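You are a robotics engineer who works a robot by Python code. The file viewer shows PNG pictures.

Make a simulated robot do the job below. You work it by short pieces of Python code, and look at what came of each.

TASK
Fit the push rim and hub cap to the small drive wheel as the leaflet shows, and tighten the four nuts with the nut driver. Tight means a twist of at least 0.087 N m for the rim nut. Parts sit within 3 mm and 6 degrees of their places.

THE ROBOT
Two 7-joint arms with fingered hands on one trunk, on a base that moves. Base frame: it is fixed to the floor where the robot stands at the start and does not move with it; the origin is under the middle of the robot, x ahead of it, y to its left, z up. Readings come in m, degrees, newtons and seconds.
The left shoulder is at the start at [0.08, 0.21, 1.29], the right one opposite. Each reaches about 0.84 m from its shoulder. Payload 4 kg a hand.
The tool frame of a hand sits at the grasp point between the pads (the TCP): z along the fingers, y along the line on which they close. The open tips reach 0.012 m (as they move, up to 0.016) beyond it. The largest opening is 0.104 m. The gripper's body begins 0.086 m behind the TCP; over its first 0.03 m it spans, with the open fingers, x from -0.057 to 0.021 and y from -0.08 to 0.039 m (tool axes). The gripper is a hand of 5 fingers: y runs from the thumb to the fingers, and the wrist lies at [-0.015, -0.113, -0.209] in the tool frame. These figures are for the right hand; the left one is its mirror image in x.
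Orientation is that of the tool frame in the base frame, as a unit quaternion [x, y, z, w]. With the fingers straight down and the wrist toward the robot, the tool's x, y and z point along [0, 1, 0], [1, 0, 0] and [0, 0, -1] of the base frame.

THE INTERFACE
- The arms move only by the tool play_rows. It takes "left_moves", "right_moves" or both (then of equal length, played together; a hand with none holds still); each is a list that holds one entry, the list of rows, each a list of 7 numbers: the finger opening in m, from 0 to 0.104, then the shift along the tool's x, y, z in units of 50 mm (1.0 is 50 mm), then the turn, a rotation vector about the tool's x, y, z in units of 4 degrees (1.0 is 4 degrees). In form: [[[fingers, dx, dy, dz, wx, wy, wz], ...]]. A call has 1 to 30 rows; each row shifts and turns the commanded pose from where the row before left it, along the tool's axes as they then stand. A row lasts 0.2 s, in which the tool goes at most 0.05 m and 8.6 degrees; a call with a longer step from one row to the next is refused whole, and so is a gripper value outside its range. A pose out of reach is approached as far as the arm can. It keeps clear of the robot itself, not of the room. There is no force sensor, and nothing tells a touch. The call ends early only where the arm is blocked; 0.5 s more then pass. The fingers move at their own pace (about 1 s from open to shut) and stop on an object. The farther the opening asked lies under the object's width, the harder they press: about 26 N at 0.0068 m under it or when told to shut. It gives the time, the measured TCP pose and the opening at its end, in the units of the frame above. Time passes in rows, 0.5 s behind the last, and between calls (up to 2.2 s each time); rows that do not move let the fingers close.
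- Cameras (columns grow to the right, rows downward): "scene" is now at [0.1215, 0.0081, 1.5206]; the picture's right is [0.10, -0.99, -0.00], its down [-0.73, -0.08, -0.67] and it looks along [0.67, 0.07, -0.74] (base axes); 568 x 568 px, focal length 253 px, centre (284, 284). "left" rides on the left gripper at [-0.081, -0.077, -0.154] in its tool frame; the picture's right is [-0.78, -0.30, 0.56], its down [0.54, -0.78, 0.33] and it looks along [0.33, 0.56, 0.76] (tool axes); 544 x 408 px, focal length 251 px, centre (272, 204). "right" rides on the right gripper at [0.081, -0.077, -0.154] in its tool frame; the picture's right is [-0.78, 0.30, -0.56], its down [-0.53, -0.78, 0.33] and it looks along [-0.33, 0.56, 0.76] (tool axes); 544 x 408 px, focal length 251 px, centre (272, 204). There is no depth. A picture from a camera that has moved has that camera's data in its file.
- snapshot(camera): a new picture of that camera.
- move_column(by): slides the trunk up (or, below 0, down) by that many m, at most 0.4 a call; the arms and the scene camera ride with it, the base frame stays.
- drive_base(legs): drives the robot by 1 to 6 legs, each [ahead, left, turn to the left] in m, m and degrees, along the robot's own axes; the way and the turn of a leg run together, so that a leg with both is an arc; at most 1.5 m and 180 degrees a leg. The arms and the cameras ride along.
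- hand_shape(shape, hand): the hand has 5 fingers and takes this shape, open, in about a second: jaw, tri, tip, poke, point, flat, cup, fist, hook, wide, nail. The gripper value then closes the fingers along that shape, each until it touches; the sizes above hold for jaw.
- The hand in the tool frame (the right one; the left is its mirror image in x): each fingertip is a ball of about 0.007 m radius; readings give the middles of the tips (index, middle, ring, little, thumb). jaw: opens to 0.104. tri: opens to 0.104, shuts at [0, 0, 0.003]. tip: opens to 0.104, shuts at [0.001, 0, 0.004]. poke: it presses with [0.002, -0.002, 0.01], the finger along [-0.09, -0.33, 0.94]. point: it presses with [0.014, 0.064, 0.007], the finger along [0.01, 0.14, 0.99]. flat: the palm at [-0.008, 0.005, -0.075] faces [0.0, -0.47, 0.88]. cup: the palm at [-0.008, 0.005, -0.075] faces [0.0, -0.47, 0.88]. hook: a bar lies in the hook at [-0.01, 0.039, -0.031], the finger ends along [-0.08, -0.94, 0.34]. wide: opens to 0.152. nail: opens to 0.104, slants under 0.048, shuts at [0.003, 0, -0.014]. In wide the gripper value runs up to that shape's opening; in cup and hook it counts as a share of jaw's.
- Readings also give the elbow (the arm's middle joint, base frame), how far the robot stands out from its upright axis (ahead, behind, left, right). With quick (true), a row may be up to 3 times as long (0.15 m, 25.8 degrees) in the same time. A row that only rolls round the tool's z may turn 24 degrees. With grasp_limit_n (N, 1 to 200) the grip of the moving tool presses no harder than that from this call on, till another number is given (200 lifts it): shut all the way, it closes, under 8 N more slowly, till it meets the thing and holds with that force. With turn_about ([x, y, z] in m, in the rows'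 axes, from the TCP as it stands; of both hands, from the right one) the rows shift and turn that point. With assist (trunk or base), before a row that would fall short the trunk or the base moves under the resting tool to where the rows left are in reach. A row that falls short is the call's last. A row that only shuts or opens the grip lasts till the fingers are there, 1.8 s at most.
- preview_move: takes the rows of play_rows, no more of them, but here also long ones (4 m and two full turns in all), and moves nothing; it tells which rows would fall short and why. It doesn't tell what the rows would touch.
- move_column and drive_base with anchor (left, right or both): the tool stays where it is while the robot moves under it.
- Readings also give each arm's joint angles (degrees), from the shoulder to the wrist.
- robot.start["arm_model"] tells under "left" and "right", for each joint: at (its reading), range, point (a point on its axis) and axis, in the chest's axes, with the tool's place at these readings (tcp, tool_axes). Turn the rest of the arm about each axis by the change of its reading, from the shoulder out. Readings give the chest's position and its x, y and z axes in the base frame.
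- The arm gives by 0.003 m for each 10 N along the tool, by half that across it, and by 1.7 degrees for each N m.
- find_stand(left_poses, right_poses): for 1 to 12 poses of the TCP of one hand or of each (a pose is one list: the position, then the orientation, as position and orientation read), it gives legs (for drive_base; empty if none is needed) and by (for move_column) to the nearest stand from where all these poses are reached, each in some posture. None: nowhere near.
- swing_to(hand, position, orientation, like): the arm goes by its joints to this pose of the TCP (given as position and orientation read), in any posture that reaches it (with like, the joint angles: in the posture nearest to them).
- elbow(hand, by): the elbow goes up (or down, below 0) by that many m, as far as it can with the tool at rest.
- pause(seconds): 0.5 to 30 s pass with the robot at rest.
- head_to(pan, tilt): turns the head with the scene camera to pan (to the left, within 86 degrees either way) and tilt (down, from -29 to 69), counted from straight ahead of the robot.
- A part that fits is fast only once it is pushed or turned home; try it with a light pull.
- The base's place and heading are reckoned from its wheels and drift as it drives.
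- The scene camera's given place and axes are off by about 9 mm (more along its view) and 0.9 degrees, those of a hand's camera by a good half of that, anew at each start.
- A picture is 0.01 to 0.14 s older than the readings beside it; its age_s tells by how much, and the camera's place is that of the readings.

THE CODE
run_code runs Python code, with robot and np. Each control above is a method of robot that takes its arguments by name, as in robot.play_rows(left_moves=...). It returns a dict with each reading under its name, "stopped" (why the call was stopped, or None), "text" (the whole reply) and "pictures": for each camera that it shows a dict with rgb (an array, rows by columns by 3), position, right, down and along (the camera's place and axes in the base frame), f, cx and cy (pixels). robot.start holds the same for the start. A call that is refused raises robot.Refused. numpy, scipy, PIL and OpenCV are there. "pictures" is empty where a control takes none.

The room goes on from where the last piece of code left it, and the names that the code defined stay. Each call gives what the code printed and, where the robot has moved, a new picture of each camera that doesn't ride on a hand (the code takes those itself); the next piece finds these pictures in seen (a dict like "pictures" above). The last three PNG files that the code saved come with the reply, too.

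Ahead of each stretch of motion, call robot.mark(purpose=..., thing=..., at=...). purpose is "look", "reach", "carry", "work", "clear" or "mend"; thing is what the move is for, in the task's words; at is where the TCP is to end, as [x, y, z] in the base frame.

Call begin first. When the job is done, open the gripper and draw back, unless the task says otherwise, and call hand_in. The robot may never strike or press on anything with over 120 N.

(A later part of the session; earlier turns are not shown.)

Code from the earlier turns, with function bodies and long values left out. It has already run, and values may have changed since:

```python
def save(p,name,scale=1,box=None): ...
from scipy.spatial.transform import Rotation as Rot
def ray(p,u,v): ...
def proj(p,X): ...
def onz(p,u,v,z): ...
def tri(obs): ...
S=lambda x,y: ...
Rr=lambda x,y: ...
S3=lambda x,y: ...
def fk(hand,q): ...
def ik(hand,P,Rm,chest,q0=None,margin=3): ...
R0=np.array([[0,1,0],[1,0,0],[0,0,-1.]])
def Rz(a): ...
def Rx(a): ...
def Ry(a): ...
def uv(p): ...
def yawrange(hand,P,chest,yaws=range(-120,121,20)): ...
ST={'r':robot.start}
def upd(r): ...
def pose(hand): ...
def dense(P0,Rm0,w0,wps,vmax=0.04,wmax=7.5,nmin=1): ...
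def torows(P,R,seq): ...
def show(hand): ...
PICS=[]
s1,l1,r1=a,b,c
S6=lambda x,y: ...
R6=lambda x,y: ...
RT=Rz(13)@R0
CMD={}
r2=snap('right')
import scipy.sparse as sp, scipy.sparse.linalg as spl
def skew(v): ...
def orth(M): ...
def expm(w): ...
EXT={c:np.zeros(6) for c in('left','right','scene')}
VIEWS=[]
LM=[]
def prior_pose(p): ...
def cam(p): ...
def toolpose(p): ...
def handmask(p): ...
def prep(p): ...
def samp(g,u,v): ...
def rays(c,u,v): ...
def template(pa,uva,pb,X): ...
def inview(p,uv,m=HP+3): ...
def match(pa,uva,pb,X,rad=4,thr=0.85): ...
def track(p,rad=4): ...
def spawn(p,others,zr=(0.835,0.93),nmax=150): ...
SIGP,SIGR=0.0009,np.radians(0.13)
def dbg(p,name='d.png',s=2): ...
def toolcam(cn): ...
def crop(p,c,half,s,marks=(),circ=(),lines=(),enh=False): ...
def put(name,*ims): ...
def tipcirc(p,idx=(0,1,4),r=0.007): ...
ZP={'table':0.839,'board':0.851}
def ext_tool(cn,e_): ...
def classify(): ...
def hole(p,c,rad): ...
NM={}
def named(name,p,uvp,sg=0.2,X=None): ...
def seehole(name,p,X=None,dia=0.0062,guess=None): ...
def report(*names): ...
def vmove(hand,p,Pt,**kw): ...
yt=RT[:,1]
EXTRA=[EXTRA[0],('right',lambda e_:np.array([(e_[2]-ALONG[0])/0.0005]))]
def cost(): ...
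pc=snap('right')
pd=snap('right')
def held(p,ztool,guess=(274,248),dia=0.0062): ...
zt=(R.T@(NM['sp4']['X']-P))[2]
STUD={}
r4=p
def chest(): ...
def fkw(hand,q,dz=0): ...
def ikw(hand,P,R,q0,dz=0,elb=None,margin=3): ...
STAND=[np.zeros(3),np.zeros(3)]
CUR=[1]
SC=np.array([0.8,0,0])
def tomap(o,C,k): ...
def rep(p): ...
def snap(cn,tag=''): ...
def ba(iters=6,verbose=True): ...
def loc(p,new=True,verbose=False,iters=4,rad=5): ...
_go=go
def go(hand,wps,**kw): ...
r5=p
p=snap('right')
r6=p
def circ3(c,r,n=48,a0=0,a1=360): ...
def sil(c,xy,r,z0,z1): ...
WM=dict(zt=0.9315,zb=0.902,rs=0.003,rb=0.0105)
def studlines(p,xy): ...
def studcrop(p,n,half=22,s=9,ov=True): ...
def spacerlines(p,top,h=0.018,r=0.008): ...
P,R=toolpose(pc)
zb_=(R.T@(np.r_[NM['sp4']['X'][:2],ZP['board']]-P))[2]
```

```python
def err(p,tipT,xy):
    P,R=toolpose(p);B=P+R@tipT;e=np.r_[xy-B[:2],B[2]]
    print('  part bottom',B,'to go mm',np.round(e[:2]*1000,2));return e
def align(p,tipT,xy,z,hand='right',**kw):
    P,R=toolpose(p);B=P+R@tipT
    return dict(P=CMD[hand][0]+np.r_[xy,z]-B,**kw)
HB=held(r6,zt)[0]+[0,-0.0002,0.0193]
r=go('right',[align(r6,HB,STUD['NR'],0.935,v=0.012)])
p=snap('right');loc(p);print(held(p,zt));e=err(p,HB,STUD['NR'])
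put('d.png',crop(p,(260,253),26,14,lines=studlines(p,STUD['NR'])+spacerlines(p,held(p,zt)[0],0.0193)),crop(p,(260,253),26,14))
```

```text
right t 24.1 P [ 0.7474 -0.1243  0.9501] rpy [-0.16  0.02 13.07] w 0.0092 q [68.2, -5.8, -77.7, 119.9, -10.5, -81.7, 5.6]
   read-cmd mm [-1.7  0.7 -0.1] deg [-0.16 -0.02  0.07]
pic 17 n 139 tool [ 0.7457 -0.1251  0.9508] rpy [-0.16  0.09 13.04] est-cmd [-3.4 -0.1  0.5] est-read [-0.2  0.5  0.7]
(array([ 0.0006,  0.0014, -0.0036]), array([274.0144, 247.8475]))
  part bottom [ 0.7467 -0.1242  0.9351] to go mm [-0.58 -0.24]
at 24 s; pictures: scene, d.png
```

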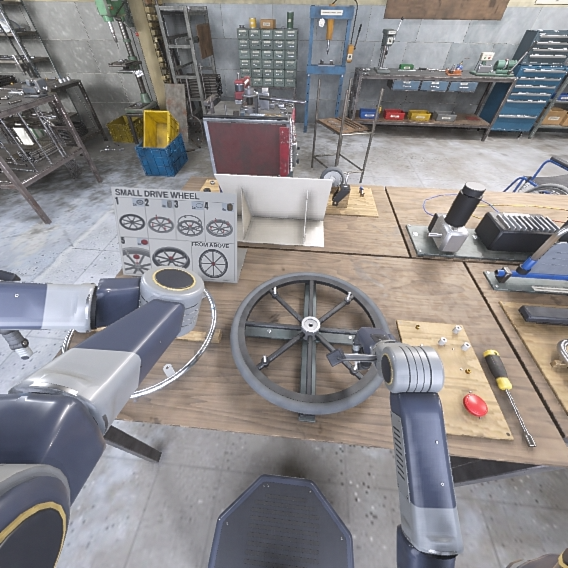

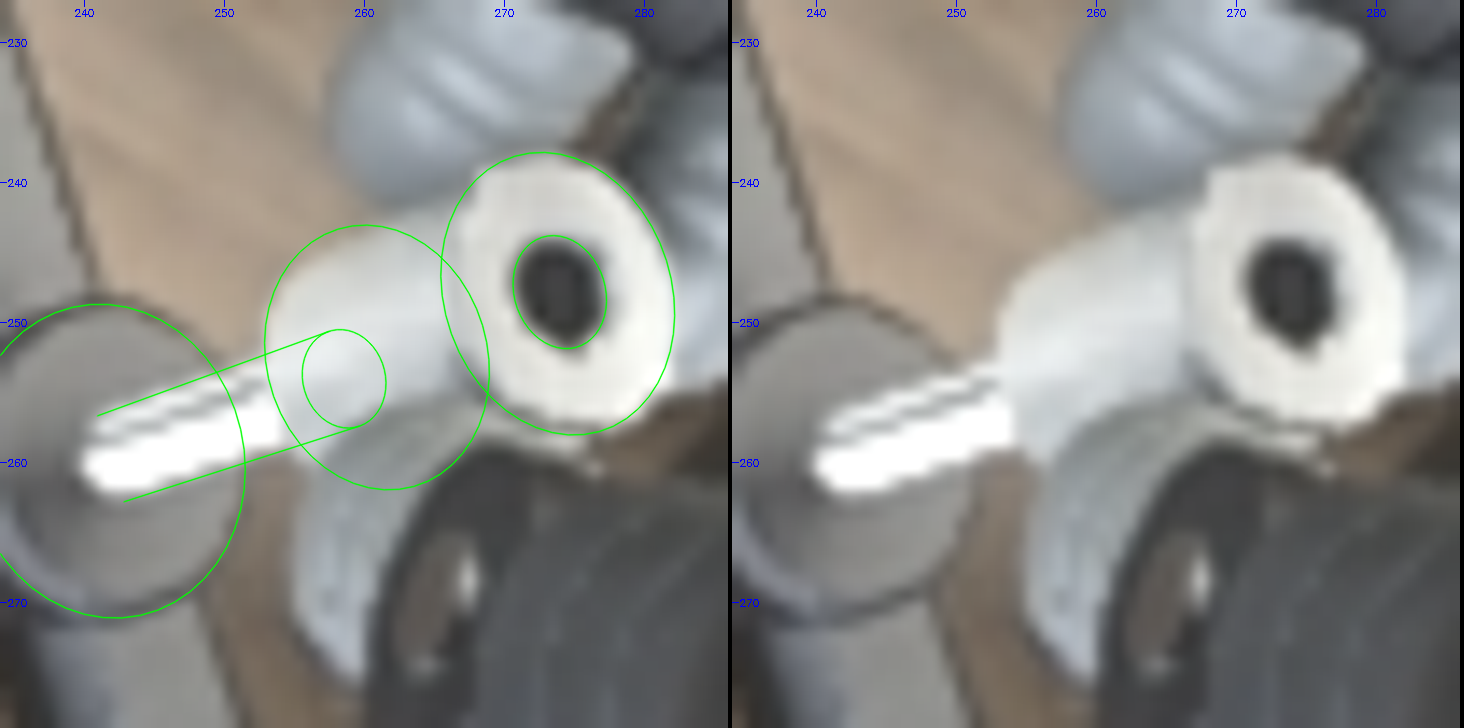

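```python
HB=held(p,zt)[0]+[0,-0.0004,0.0193]
r=go('right',[align(p,HB,STUD['NR'],0.9335,n=1),align(p,HB,STUD['NR'],0.9285,n=2)])
p=snap('right');loc(p,new=False);print(held(p,zt));e=err(p,HB,STUD['NR']);print(r['chest axes'])
put('d.png',crop(p,(260,253),26,14,lines=studlines(p,STUD['NR'])+spacerlines(p,held(p,zt)[0],0.0193)),crop(p,(260,253),26,14))
```

```text
right t 25.0 P [ 0.7465 -0.1252  0.9439] rpy [-0.07  0.09 13.07] w 0.0095 q [66.8, -9.0, -74.4, 119.4, -11.6, -79.7, 2.7]
   read-cmd mm [-2.2 -0.1  0.2] deg [-0.09  0.07  0.07]
pic 18 n 203 tool [ 0.7453 -0.1256  0.9446] rpy [-0.13  0.07 13.03] est-cmd [-3.4 -0.4  0.9] est-read [0.4 1.  0.7]
(array([ 0.0006,  0.0012, -0.0036]), array([273.9491, 248.0509]))
  part bottom [ 0.7462 -0.1248  0.9289] to go mm [-0.06  0.35]
[[0.9735, 0.2285, -0.0021], [-0.2285, 0.9735, -0.0007], [0.0019, 0.0012, 1.0]]
at 25 s; pictures: scene, d.png
```

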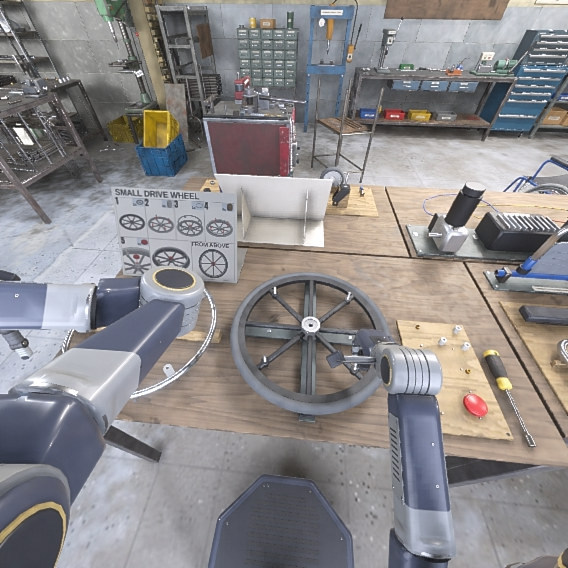

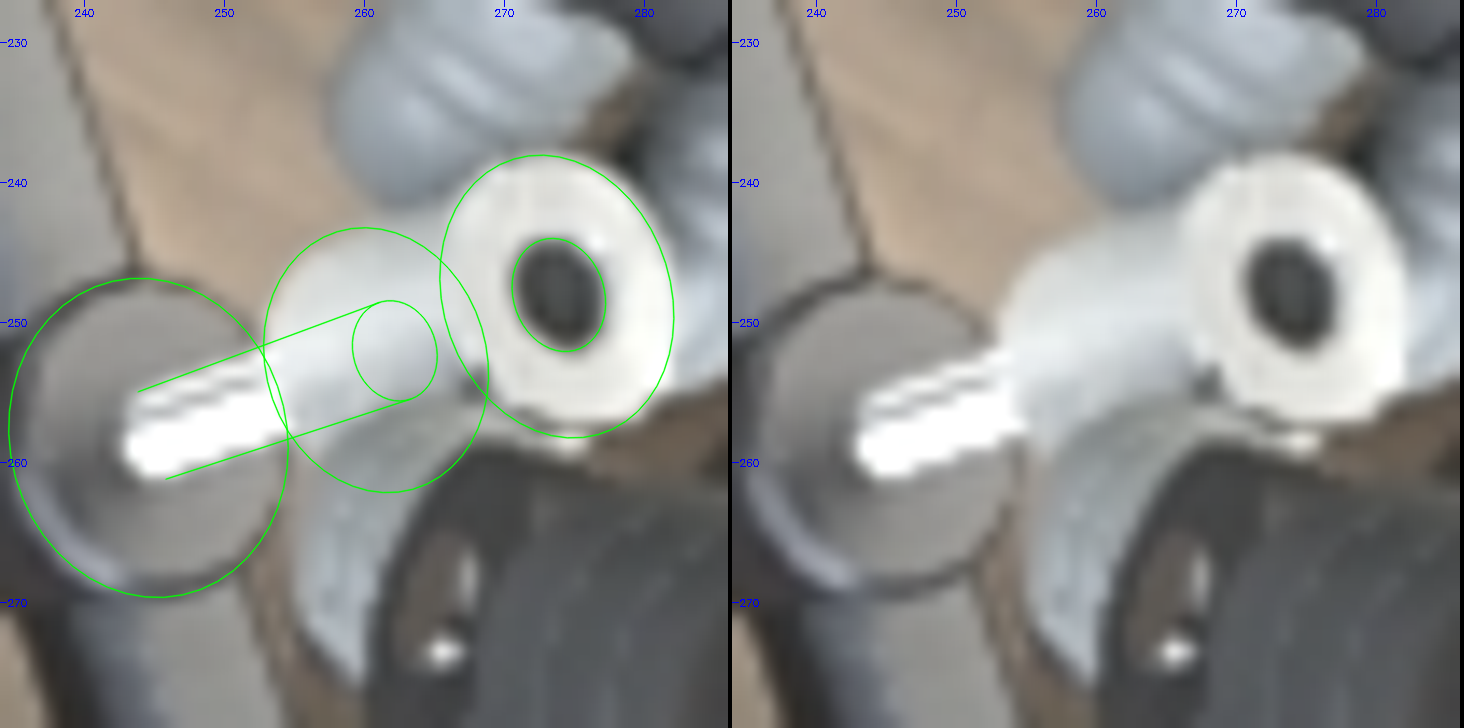

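```python
r=go('right',[align(p,HB,STUD['NR'],0.9005,n=5)])
p=snap('right');loc(p);print(held(p,zt));e=err(p,HB,STUD['NR']);print(r['chest axes'])
put('d.png',crop(p,(266,251),26,14,lines=studlines(p,STUD['NR'])),crop(p,(266,251),26,14))
```

```text
right t 26.3 P [ 0.7461 -0.1243  0.9163] rpy [ 0.    0.   13.07] w 0.0096 q [62.6, -15.5, -65.3, 116.0, -13.0, -71.7, -2.9]
   read-cmd mm [-2.6  0.5  1. ] deg [0.   0.   0.07]
pic 19 n 158 tool [ 0.7451 -0.1254  0.9163] rpy [-0.09 -0.01 13.05] est-cmd [-3.5 -0.7  1.1] est-read [0.6 0.1 0. ]
(array([ 0.0022, -0.0016, -0.0036]), array([271.2782, 250.2207]))
  part bottom [ 0.746  -0.1246  0.9006] to go mm [0.13 0.19]
[[0.9736, 0.2285, -0.002], [-0.2285, 0.9736, -0.0009], [0.0017, 0.0013, 1.0]]
at 26 s; pictures: scene, d.png
```

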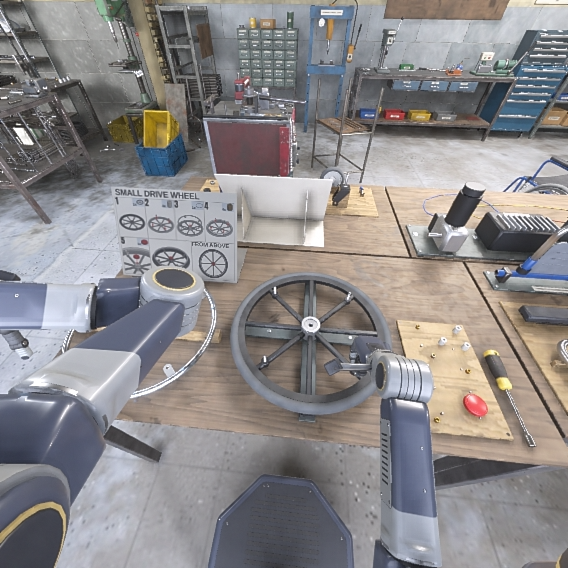

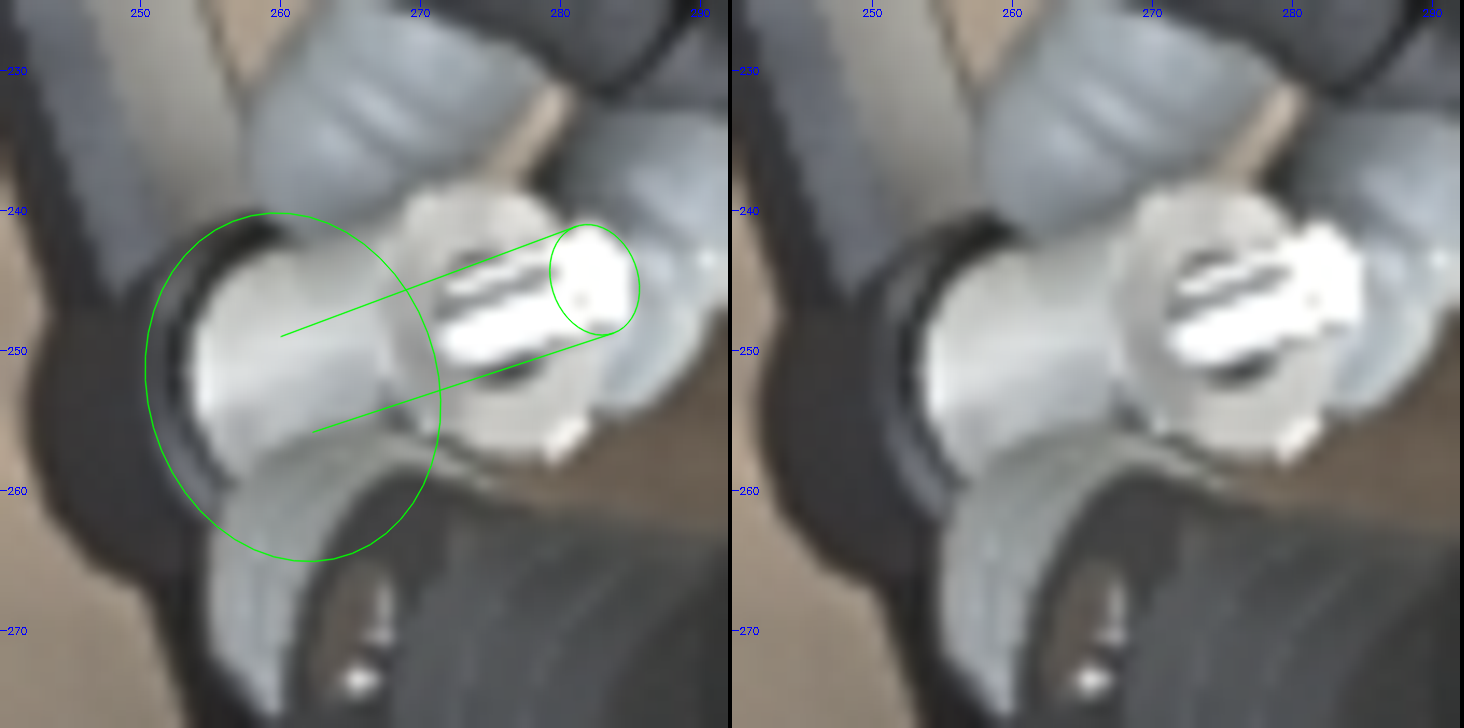

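```python
s2=snap('scene');loc(s2,new=False,verbose=True)
cs=cam(s1);ZS=ZP['board']+0.0193
SPX={n:onz(cs,*u,ZS) for n,u in [('sp1',(456,365)),('sp2',(471.5,350.8)),('sp3',(481.8,371))]}
PINS=[onz(cs,395+x/6,330+y/6,ZP['board']+.008) for x,y in [(220,246),(262,385),(428,270),(484,412),(314,549),(367,736),(551,577),(627,768)]]
for n in SPX: print(n,SPX[n],uv(SPX[n]))
for n in ('sp1','n1','n2','n3','n4'): print(n,NM[n]['X'],uv(NM[n]['X']))
for x in PINS: print('pin',x,uv(x))
robot.mark(purpose='clear',thing='spacer',at=[0.746,-0.124,0.96])
P0=CMD['right'][0]
r=go('right',[dict(w=0.034,n=1)],quiet=True)
robot.mark(purpose='reach',thing='spacer',at=list(np.r_[NM['sp1']['X'][:2],0.877]))
off=p['cmd'][0]-toolpose(p)[0]
X=NM['sp1']['X']
r=go('right',[dict(P=P0+[0,0,0.035],n=2),dict(P=P0+[0.02,-0.03,0.055],n=1),dict(P=X+off+[-0.03,0.03,0.07]),dict(P=X+off+[0,0,0.025],v=0.03)])
p=snap('right');loc(p);seehole('sp1',p);ba(verbose=False);report('sp1');P,R=toolpose(p);print('in tool',R.T@(NM['sp1']['X']-P));dbg(p)
```

```text
pts 579 obs 3415 median px 0.212 out 17 {'table': 0.852, 'board': 0.862} stand [-0.0013 -0.0012 -0.0015]
right [ -0.5  -1.3 -13.2] [ 0.35  0.13 -0.39] sd [0.8 0.8 0.5] [0.09 0.07 0.12]
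scene [-2.2  3.8 12.6] [0.17 0.56 0.03] sd [1.4 1.4 1.4] [0.11 0.14 0.14]
sp1 [ 0.9263 -0.3558  0.8813] [ 0.8225 -0.5551  0.8813]
sp2 [ 0.9842 -0.4005  0.8813] [ 0.8689 -0.6116  0.8813]
sp3 [ 0.93   -0.4168  0.8813] [ 0.8125 -0.6153  0.8813]
sp1 [ 0.925  -0.3556  0.8836] [ 0.8213 -0.5545  0.8836]
n1 [ 0.9587 -0.2913  0.8718] [ 0.8686 -0.4995  0.8718]
n2 [ 0.8728 -0.3302  0.8717] [ 0.7762 -0.5181  0.8717]
n3 [ 0.8554 -0.416   0.8721] [ 0.7399 -0.5977  0.8721]
n4 [ 0.7013 -0.3289  0.8697] [ 0.6093 -0.4782  0.8697]
pin [ 0.8953 -0.2997  0.87  ] [ 0.8049 -0.4934  0.87  ]
pin [ 0.8379 -0.3128  0.87  ] [ 0.7461 -0.4933  0.87  ]
pin [ 0.9128 -0.3841  0.87  ] [ 0.8031 -0.5796  0.87  ]
pin [ 0.8555 -0.3972  0.87  ] [ 0.7442 -0.5795  0.87  ]
pin [ 0.7788 -0.3273  0.87  ] [ 0.6852 -0.4941  0.87  ]
pin [ 0.7196 -0.3395  0.87  ] [ 0.6248 -0.4927  0.87  ]
pin [ 0.7973 -0.4113  0.87  ] [ 0.6843 -0.5801  0.87  ]
pin [ 0.7386 -0.425   0.87  ] [ 0.6241 -0.5803  0.87  ]
right t 31.6 P [ 0.9269 -0.3539  0.9073] rpy [ 0.02  0.16 13.24] w 0.034 q [66.0, 36.9, -54.7, 77.6, 37.7, -63.5, -13.2]
   read-cmd mm [-1.5  1.  -0.1] deg [-0.02  0.16  0.24]
pic 21 n 102 tool [ 0.9245 -0.356   0.9079] rpy [-0.05  0.08 13.06] est-cmd [-4.  -1.1  0.5] est-read [-0.6 -0.5  0.6]
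sp1 [ 0.9262 -0.3558  0.8823] {5: [-0.0, -0.09], 6: [0.01, 0.05], 21: [-0.01, 0.01]}
in tool [-0.0002  0.0017  0.0256]
at 32 s; pictures: scene, d.png
```

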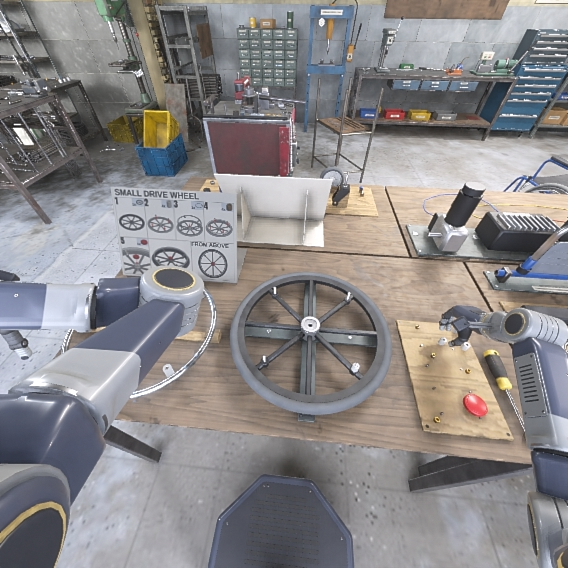

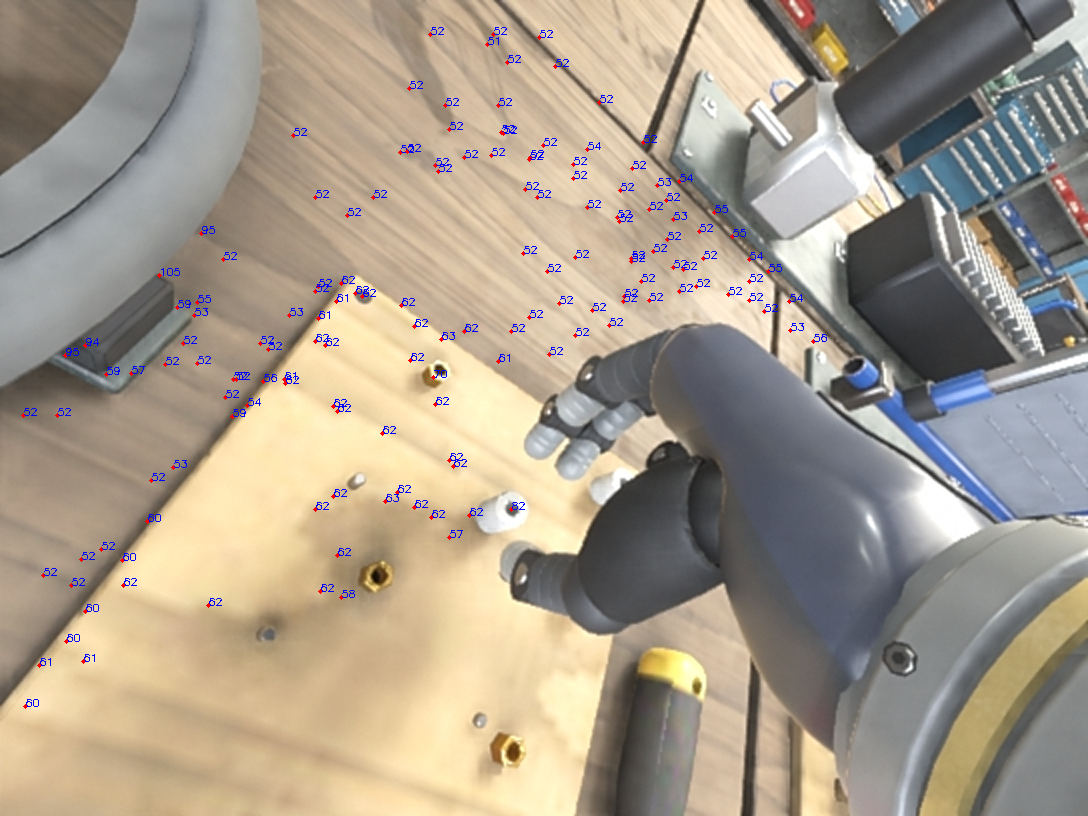

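```python
HS=0.0197
def spacer_top(p,X):
    c=cam(p);h=hole(p,proj(c,X),0.0031*250.9/((X-c['position'])@c['along']));return onz(c,*h,ZP['board']+HS)
def pick_spacer(p,X):
    X=spacer_top(p,X)
    go('right',[vmove('right',p,np.r_[(X-0.0010*yt)[:2],ZP['board']+0.0157],v=0.012)],quiet=True)
    q=snap('right');P,R=loc(q,new=False);X=spacer_top(q,X);d=R.T@(X-P);print('in tool',d)
    if abs(d[0]-0.0004)>0.0015 or abs(d[1]-0.001)>0.0018:
        put('d.png',crop(q,(268,251),30,10));return None
    r=go('right',[dict(w=0.0,n=1)],grasp_limit_n=6)
    q2=snap('right');P,R=loc(q2,new=False);z=(R.T@(X-P))[2];T=held(q2,z)[0];print('held',T)
    put('d.png',crop(q,(268,251),20,14,lines=spacerlines(q,d,HS)),crop(q2,(268,251),20,14,lines=spacerlines(q2,T,HS)))
    return q2,z
pq,zt=pick_spacer(p,NM['sp1']['X'])
```

```text
pic 22 n 135 tool [ 0.9264 -0.356   0.877 ] rpy [-0.05  0.1  13.02] est-cmd [-3.  -0.8 -0.3] est-read [ 1.   1.  -0.1]
in tool [-0.0001  0.0005 -0.0044]
right t 34.4 P [ 0.9271 -0.3559  0.8773] rpy [ 0.02  0.16 13.07] w 0.009 q [65.3, 35.0, -54.8, 73.4, 37.3, -58.8, -15.7]
   read-cmd mm [-2.3 -0.7 -0.1] deg [-0.02  0.16  0.07]
pic 23 n 139 tool [ 0.9264 -0.3563  0.8772] rpy [-0.1   0.1  13.02] est-cmd [-3.1 -1.1 -0.2] est-read [ 1.2  0.8 -0.1]
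held [ 0.0006 -0.0012 -0.0043]
at 34 s; pictures: scene, d.png
```

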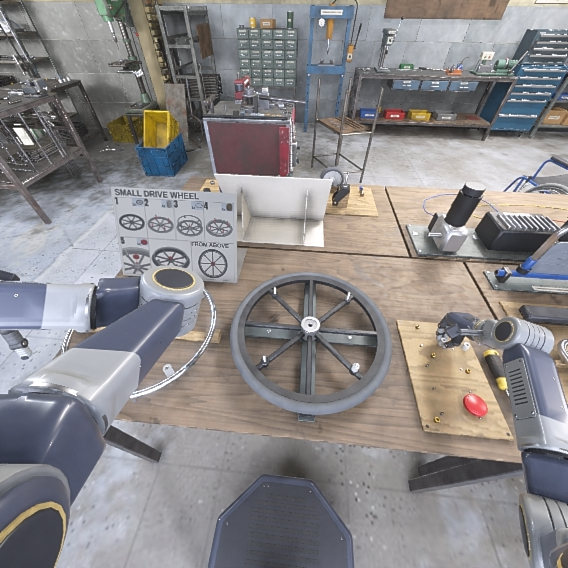

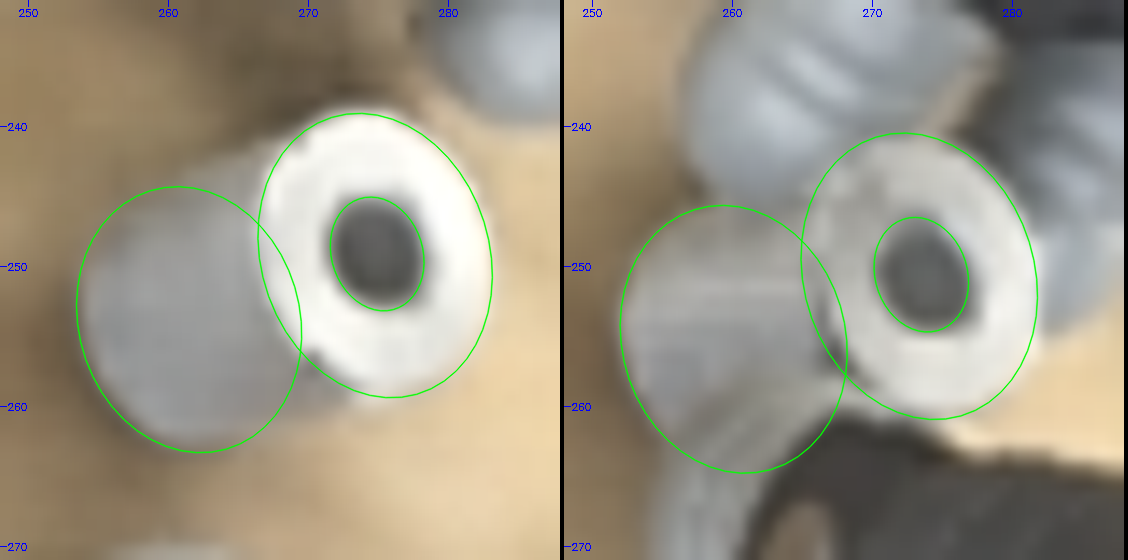

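```python
robot.mark(purpose='carry',thing='spacer',at=list(np.r_[STUD['FL'],0.917]))
P0=CMD['right'][0];off=pq['cmd'][0]-toolpose(pq)[0]
wp=[dict(P=P0+[0,0,0.012],n=1),dict(P=P0+[0,0.012,0.05],n=1),dict(P=[0.92,-0.26,0.98]),dict(P=[0.93,0.07,0.985])]
wp2=[dict(P=np.r_[STUD['FL'],0.968]+off+[-0.008,0,0],v=0.03)]
go('right',wp+wp2+[dict(P=np.r_[STUD['FL'],0.915])],preview=True)
r=go('right',wp);pA=snap('right');loc(pA);print(held(pA,zt))
r=go('right',wp2);pB=snap('right');loc(pB,verbose=True);print(held(pB,zt))
put('e.png',*[studcrop(q,'FL',20,10) for q in (pA,pB)]);put('d.png',*[studcrop(q,'FL',20,10,False) for q in (pA,pB)]);dbg(pB,'f.png')
```

```text
19 every row is in reach
right fingertips at the last pose, as now bent (base frame): [[0.918, 0.164, 0.912], [0.923, 0.147, 0.911], [0.911, 0.128, 0.975], [0.913, 0.117, 0.981], [0.898, 0.151, 0.912]]
right t 38.3 P [0.9269 0.0713 0.9843] rpy [-0.14  0.18 13.23] w 0.0085 q [0.7, 57.5, -54.0, 61.7, 17.3, -74.5, 46.9]
   read-cmd mm [-3.1  1.3 -0.7] deg [-0.18  0.14  0.24]
pic 24 n 19 tool [0.9269 0.0708 0.9848] rpy [-0.09  0.17 13.25] est-cmd [-3.1  0.8 -0.2] est-read [1.4 0.7 0.5]
(array([ 0.0005, -0.0009, -0.0043]), array([273.7481, 250.2986]))
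right t 39.5 P [0.9069 0.1541 0.9688] rpy [-0.14  0.18 13.07] w 0.0085 q [-14.4, 62.6, -53.7, 45.5, 16.4, -69.7, 54.2]
   read-cmd mm [-3.7 -0.2  0.6] deg [-0.18  0.14  0.07]
pts 703 obs 4230 median px 0.215 out 13 {'table': 0.8517, 'board': 0.8617} stand [-0.0016 -0.001  -0.001 ]
right [ -0.6  -1.2 -13.2] [ 0.39  0.15 -0.47] sd [0.7 0.7 0.5] [0.06 0.05 0.07]
scene [-2.5  4.6 12. ] [ 0.2   0.55 -0.06] sd [1.3 1.3 1.2] [0.11 0.12 0.11]
pic 25 n 17 tool [0.9056 0.1543 0.9692] rpy [-0.14  0.24 13.28] est-cmd [-5.   0.   1.1] est-read [0.1 1.3 0.4]
(array([ 0.0004, -0.001 , -0.0043]), array([273.8277, 250.454 ]))
at 40 s; pictures: scene, e.png, d.png, f.png
```

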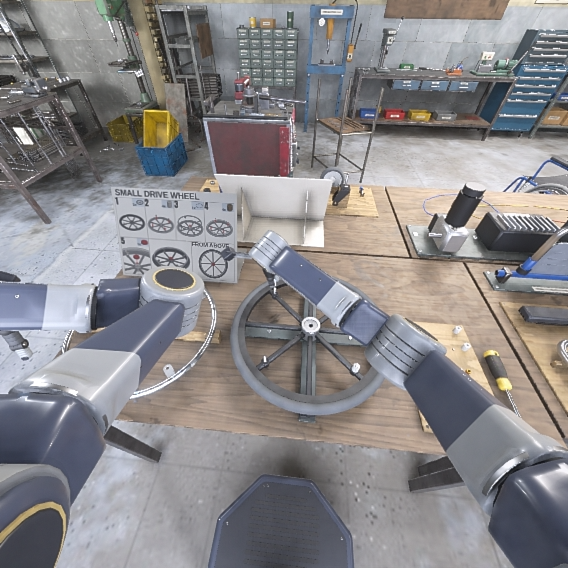

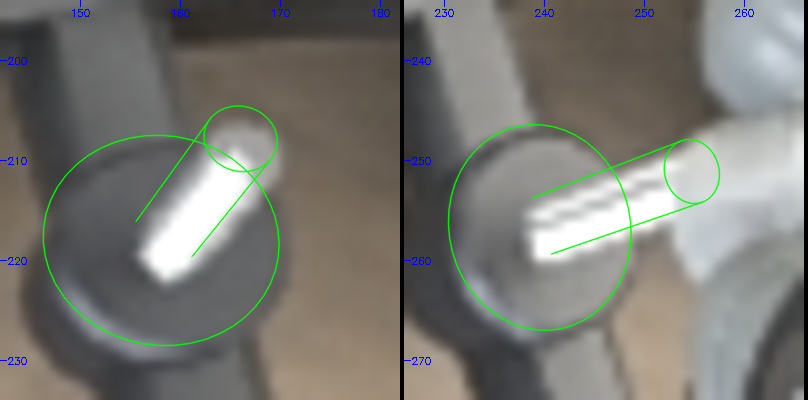

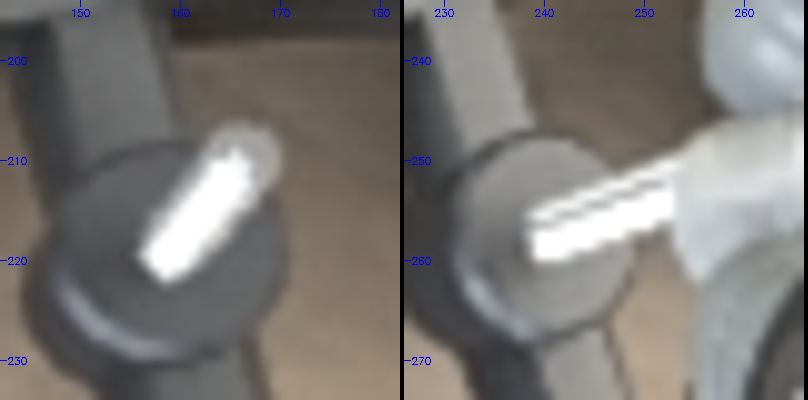

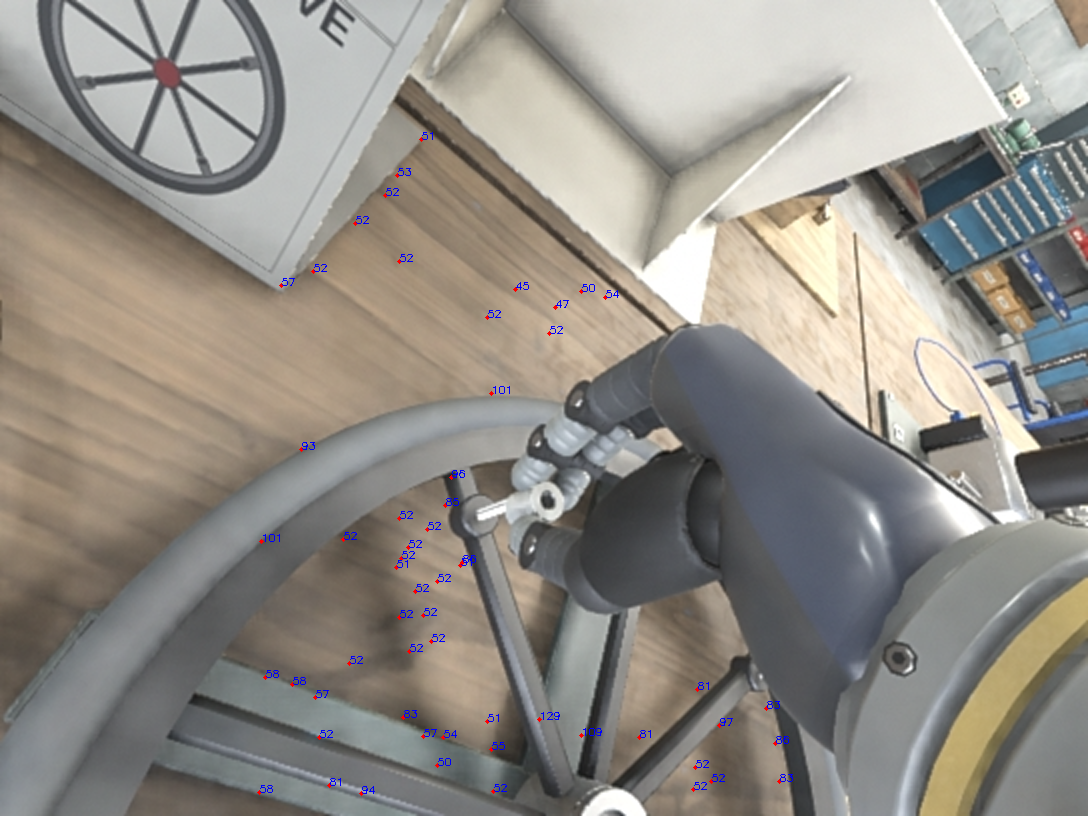

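```python
ZP['boss']=0.9012;ZP['tip']=0.9315
def stud_obs(n,lst):
    for q,b_,t_ in lst:
        if b_: named('b'+n,q,b_,0.25,np.r_[STUD[n],ZP['boss']]);NM['b'+n]['pl']='boss'
        if t_: named('t'+n,q,t_,0.25,np.r_[STUD[n],ZP['tip']]);NM['t'+n]['pl']='tip'
def stud_upd(n):
    ks=[k+n for k in 'bt' if k+n in NM];report(*ks);STUD[n]=np.mean([NM[k]['X'][:2] for k in ks],0);WM['zb']=ZP['boss'];WM['zt']=ZP['tip']
for n in('NR','FR'): NM['b'+n]['pl']='boss';NM['t'+n]['pl']='tip'
stud_obs('NR',[(PICS[17],(241.9,260.1),None),(PICS[18],(244.8,258.4),None),(PICS[19],None,(282.5,245.0))])
stud_obs('FL',[(pA,(159.0,219.2),(166.2,209.9)),(pB,(239.8,257.6),None),(s1,(271.5,312),(271,306))])
ba();[stud_upd(n) for n in('NR','FR','FL')]
HB=held(pB,zt)[0]+[0,0,HS]
r=go('right',[align(pB,HB,STUD['FL'],ZP['tip']+0.003,v=0.012)])
p=snap('right');loc(p);print(held(p,zt));e=err(p,HB,STUD['FL'])
def chk(p,n,T): put('d.png',crop(p,(258,253),28,12,lines=studlines(p,STUD[n])+spacerlines(p,T,HS)),crop(p,(258,253),28,12))
chk(p,'FL',held(p,zt)[0])
```

```text
pts 704 obs 4230 median px 0.208 out 11 {'table': 0.8517, 'board': 0.8618, 'boss': 0.9006, 'tip': 0.9314} stand [-0.0016 -0.001  -0.001 ]
right [ -0.5  -1.2 -13.2] [ 0.38  0.14 -0.47] sd [0.7 0.7 0.5] [0.06 0.05 0.07]
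scene [-2.4  4.6 12.2] [ 0.19  0.54 -0.06] sd [1.3 1.2 1.2] [0.11 0.11 0.11]
bNR [ 0.746  -0.1246  0.9004] {14: [0.15, 0.05], 15: [0.2, 0.02], 16: [0.27, 0.35], 4: [-0.39, 0.07], 17: [-0.07, -0.17], 18: [-0.04, -0.06]}
tNR [ 0.7455 -0.1242  0.9314] {14: [0.21, -0.16], 15: [0.15, -0.27], 4: [-0.03, 0.1], 19: [-0.17, 0.16]}
bFR [ 0.97   -0.0702  0.901 ] {4: [0.34, -0.12], 5: [0.05, 0.17], 15: [-0.3, -0.02], 16: [-0.4, 0.07]}
tFR [ 0.9693 -0.0707  0.9314] {4: [0.21, -0.31], 5: [-0.11, -0.13], 15: [-0.03, 0.09], 16: [0.04, 0.35]}
bFL [0.9152 0.1522 0.9005] {24: [-0.14, -0.09], 25: [0.16, 0.03], 2: [0.11, 0.09]}
tFL [0.9143 0.1519 0.9314] {24: [-0.05, -0.01], 2: [0.26, -0.07]}
right t 40.5 P [0.9171 0.153  0.9488] rpy [-0.14  0.18 13.23] w 0.0085 q [-15.2, 62.1, -53.4, 40.8, 16.2, -65.3, 53.4]
   read-cmd mm [-3.7  1.1  0. ] deg [-0.18  0.14  0.24]
pic 26 n 45 tool [0.916  0.1521 0.9485] rpy [-0.18  0.24 13.29] est-cmd [-4.8  0.2 -0.2] est-read [ 0.4  0.2 -0.3]
(array([ 0.0003, -0.0008, -0.0043]), array([274.0105, 250.3624]))
  part bottom [0.9149 0.1522 0.9331] to go mm [-0.17 -0.17]
at 41 s; pictures: scene, d.png
```

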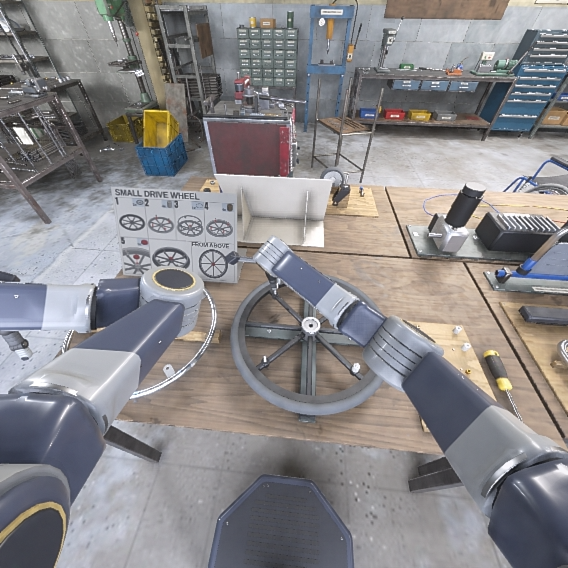

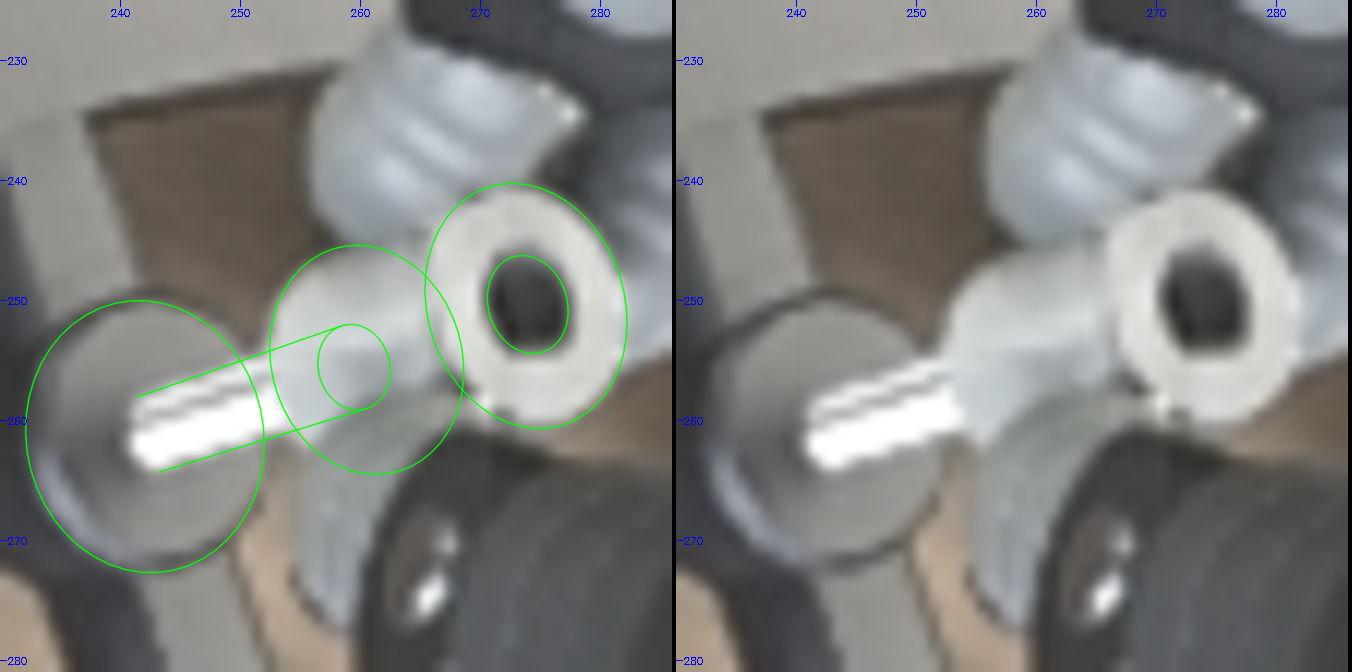

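```python
def insert_spacer(p,n,zt,dxy=(0,0)):
    T0=held(p,zt)[0];HB=T0+[0,0,HS];xy=STUD[n]+dxy
    go('right',[align(p,HB,xy,ZP['tip']+0.001,n=1),align(p,HB,xy,ZP['tip']-0.004,n=2)],quiet=True)
    q=snap('right');loc(q,new=False);T=held(q,zt)[0];e=err(q,HB,xy);print('shift in grip',np.round((T-T0)*1000,1))
    if np.linalg.norm(T-T0)>0.0009 or e[2]>ZP['tip']-0.0025: chk(q,n,T);print('NOT IN');return q
    go('right',[align(q,HB,xy,ZP['boss']-0.0004,n=5)],quiet=True)
    q=snap('right');loc(q,new=False);err(q,HB,xy);chk(q,n,T);return q
p=insert_spacer(p,'FL',zt)
```

```text
pic 27 n 80 tool [0.9161 0.1524 0.944 ] rpy [-0.13  0.17 13.25] est-cmd [-4.4  0.5  0.9] est-read [ 1.3  0.7 -0.9]
  part bottom [0.9152 0.1524 0.9286] to go mm [-0.46 -0.38]
shift in grip [ 0.  -0.3  0. ]
pic 28 n 60 tool [0.9155 0.1518 0.9174] rpy [-0.15  0.04 13.28] est-cmd [-4.5  0.3  2.5] est-read [-0.6  0.4  1.4]
  part bottom [0.9147 0.1519 0.902 ] to go mm [0.06 0.17]
at 43 s; pictures: scene, d.png
```

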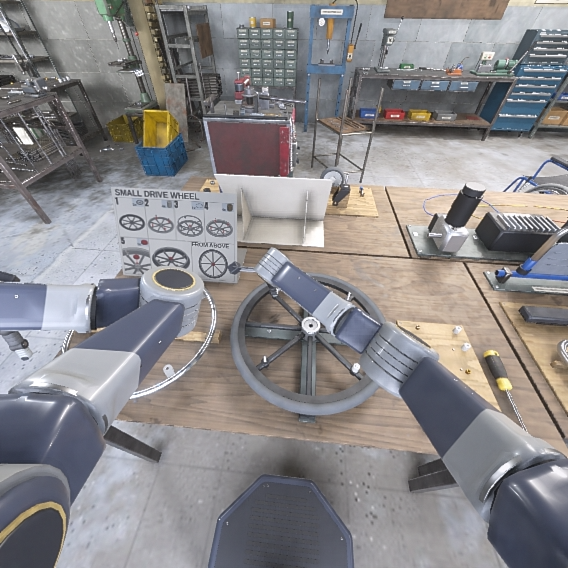

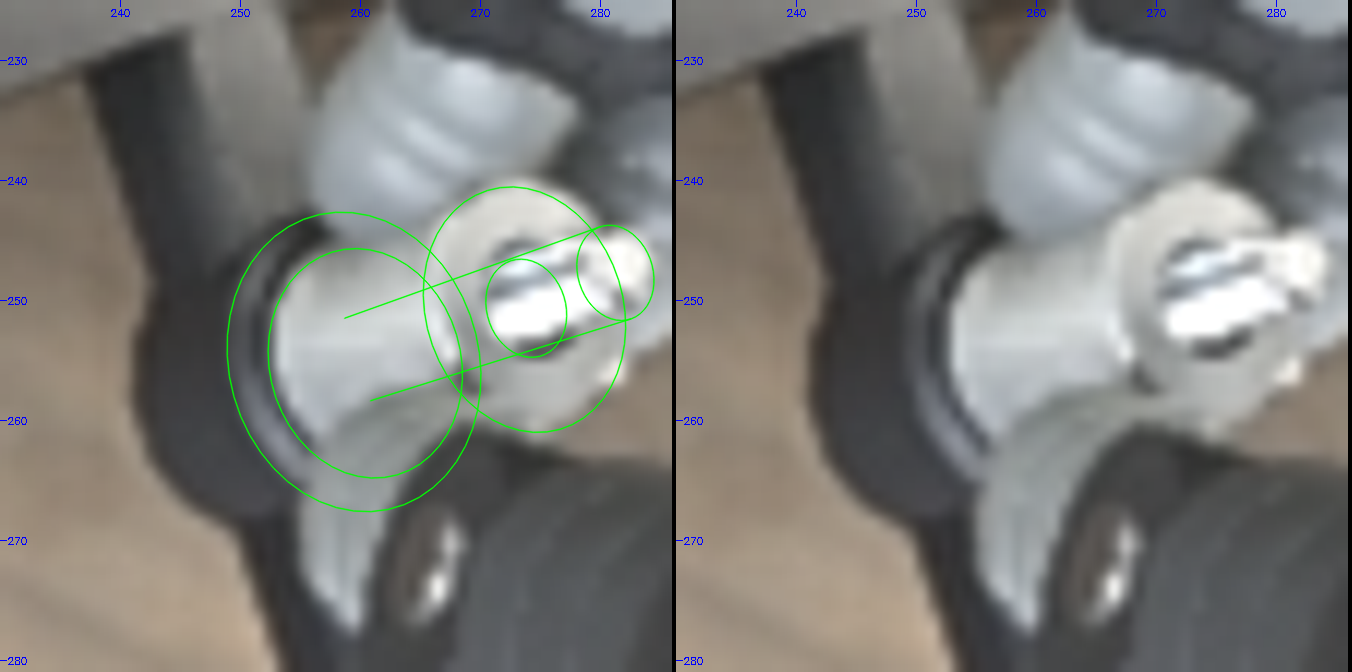

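```python
def release_and_goto(p,X,thing,h=0.025,w=0.034,via=None):
    P0=CMD['right'][0];off=p['cmd'][0]-toolpose(p)[0];off[2]=0
    robot.mark(purpose='clear',thing=thing,at=list(P0+[0,0,0.035]))
    go('right',[dict(w=w,n=1)],quiet=True)
    robot.mark(purpose='reach',thing=thing,at=list(X))
    d=X-P0;d[2]=0;d/=np.linalg.norm(d)
    go('right',[dict(P=P0+[0,0,0.035],n=2),dict(P=P0+d*0.04+[0,0,0.055],n=1),dict(P=np.r_[(X+off-d*0.05)[:2],0.955]),dict(P=X+off+[0,0,h],v=0.03)])
    q=snap('right');loc(q);return q
p=release_and_goto(p,SPX['sp2'],'spacer');X=spacer_top(p,SPX['sp2']);P,R=toolpose(p);print(X,R.T@(X-P));dbg(p,'f.png')
if np.linalg.norm(X-SPX['sp2'])<0.004: pq,zt=pick_spacer(p,X)
```

```text
right t 49.7 P [ 0.9865 -0.4014  0.9085] rpy [ 0.02  0.16 13.07] w 0.0319 q [57.3, 48.3, -48.8, 56.9, 46.9, -57.8, -21.5]
   read-cmd mm [-2.2 -0.6  2.2] deg [-0.02  0.16  0.07]
pic 29 n 91 tool [ 0.9849 -0.4011  0.9088] rpy [-0.07  0.03 13.  ] est-cmd [-3.8 -0.2  2.6] est-read [0.4 1.4 0.3]
[ 0.9837 -0.3998  0.8814] [ 0.0015 -0.0009  0.0275]
pic 30 n 149 tool [ 0.9829 -0.4002  0.8757] rpy [-0.02  0.06 13.  ] est-cmd [-3.6 -0.4  0.9] est-read [ 0.5  0.2 -0.7]
in tool [ 0.      0.0009 -0.0057]
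right t 52.0 P [ 0.9845 -0.3994  0.8768] rpy [ 0.02  0.16 13.07] w 0.0098 q [56.2, 46.2, -48.6, 53.0, 47.1, -53.4, -24.4]
   read-cmd mm [-2.   0.4  2. ] deg [-0.02  0.16  0.07]
pic 31 n 149 tool [ 0.9829 -0.4002  0.8762] rpy [-0.08  0.09 13.01] est-cmd [-3.6 -0.4  1.3] est-read [ 0.4  0.2 -0.6]
held [-0.0005  0.003  -0.0052]
at 52 s; pictures: scene, f.png, d.png
```

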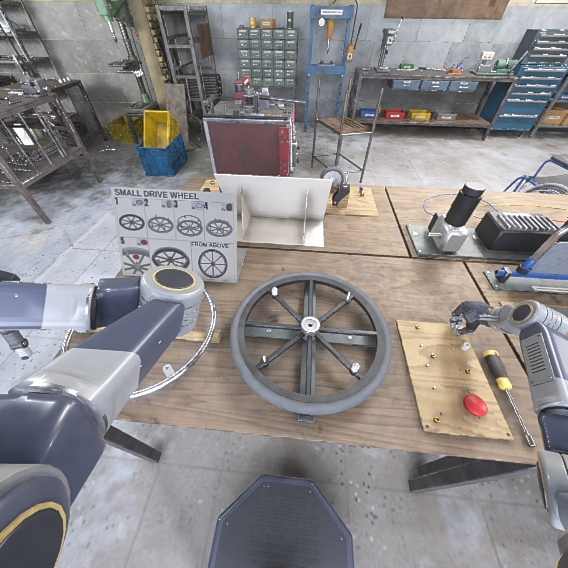

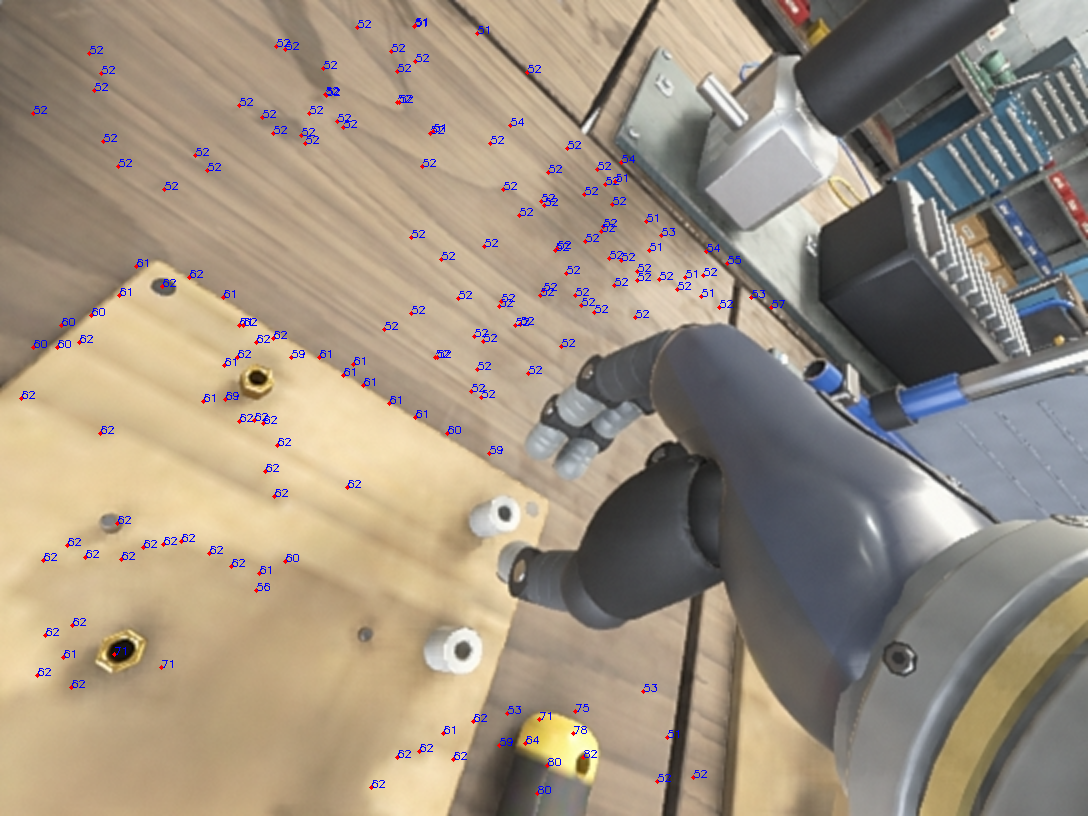

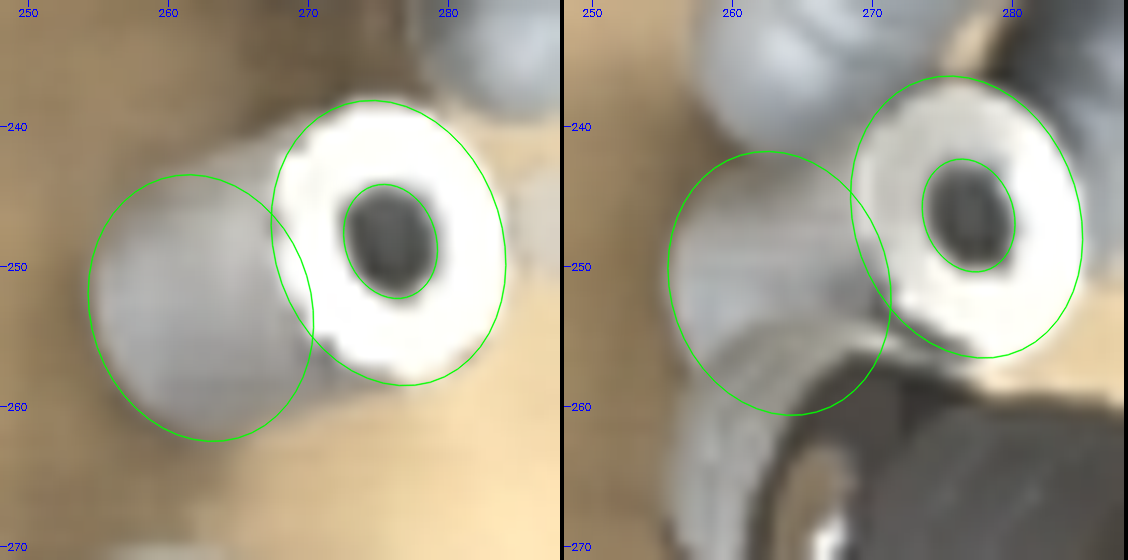

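```python
HS=0.019;zt+=0.0007
def carry_to(pq,n,thing,zt,h):
    robot.mark(purpose='carry',thing=thing,at=list(np.r_[STUD[n],0.917]))
    P0=CMD['right'][0];off=pq['cmd'][0]-toolpose(pq)[0];off[2]=0
    T=held(pq,zt)[0]+[0,0,h];G_=np.r_[STUD[n],ZP['tip']]-RT@T+off
    d=G_-P0;d[2]=0;d/=np.linalg.norm(d)
    go('right',[dict(P=P0+[0,0,0.012],n=1),dict(P=P0+d*0.012+[0,0,0.05],n=1),dict(P=P0+d*0.07+[0,0,0.095]),dict(P=G_-d*0.035+[0,0,0.03]),dict(P=G_+[0,0,0.008],v=0.02)])
    q=snap('right');loc(q);T=held(q,zt)[0];print(T);err(q,T+[0,0,h],STUD[n]);return q
p=carry_to(pq,'FR','spacer',zt,HS);chk(p,'FR',held(p,zt)[0])
```

```text
right t 55.9 P [ 0.967  -0.0679  0.9542] rpy [ 0.02  0.16 13.07] w 0.0086 q [22.3, 50.1, -55.8, 69.4, 21.4, -68.1, 31.6]
   read-cmd mm [-2.7  2.   0.3] deg [-0.02  0.16  0.07]
pic 32 n 46 tool [ 0.9662 -0.069   0.9542] rpy [-0.1   0.11 13.04] est-cmd [-3.6  0.9  0.3] est-read [ 0.7  0.1 -0. ]
[-0.0013  0.004  -0.0045]
  part bottom [ 0.9703 -0.0694  0.9397] to go mm [-0.64 -1.06]
at 56 s; pictures: scene, d.png
```

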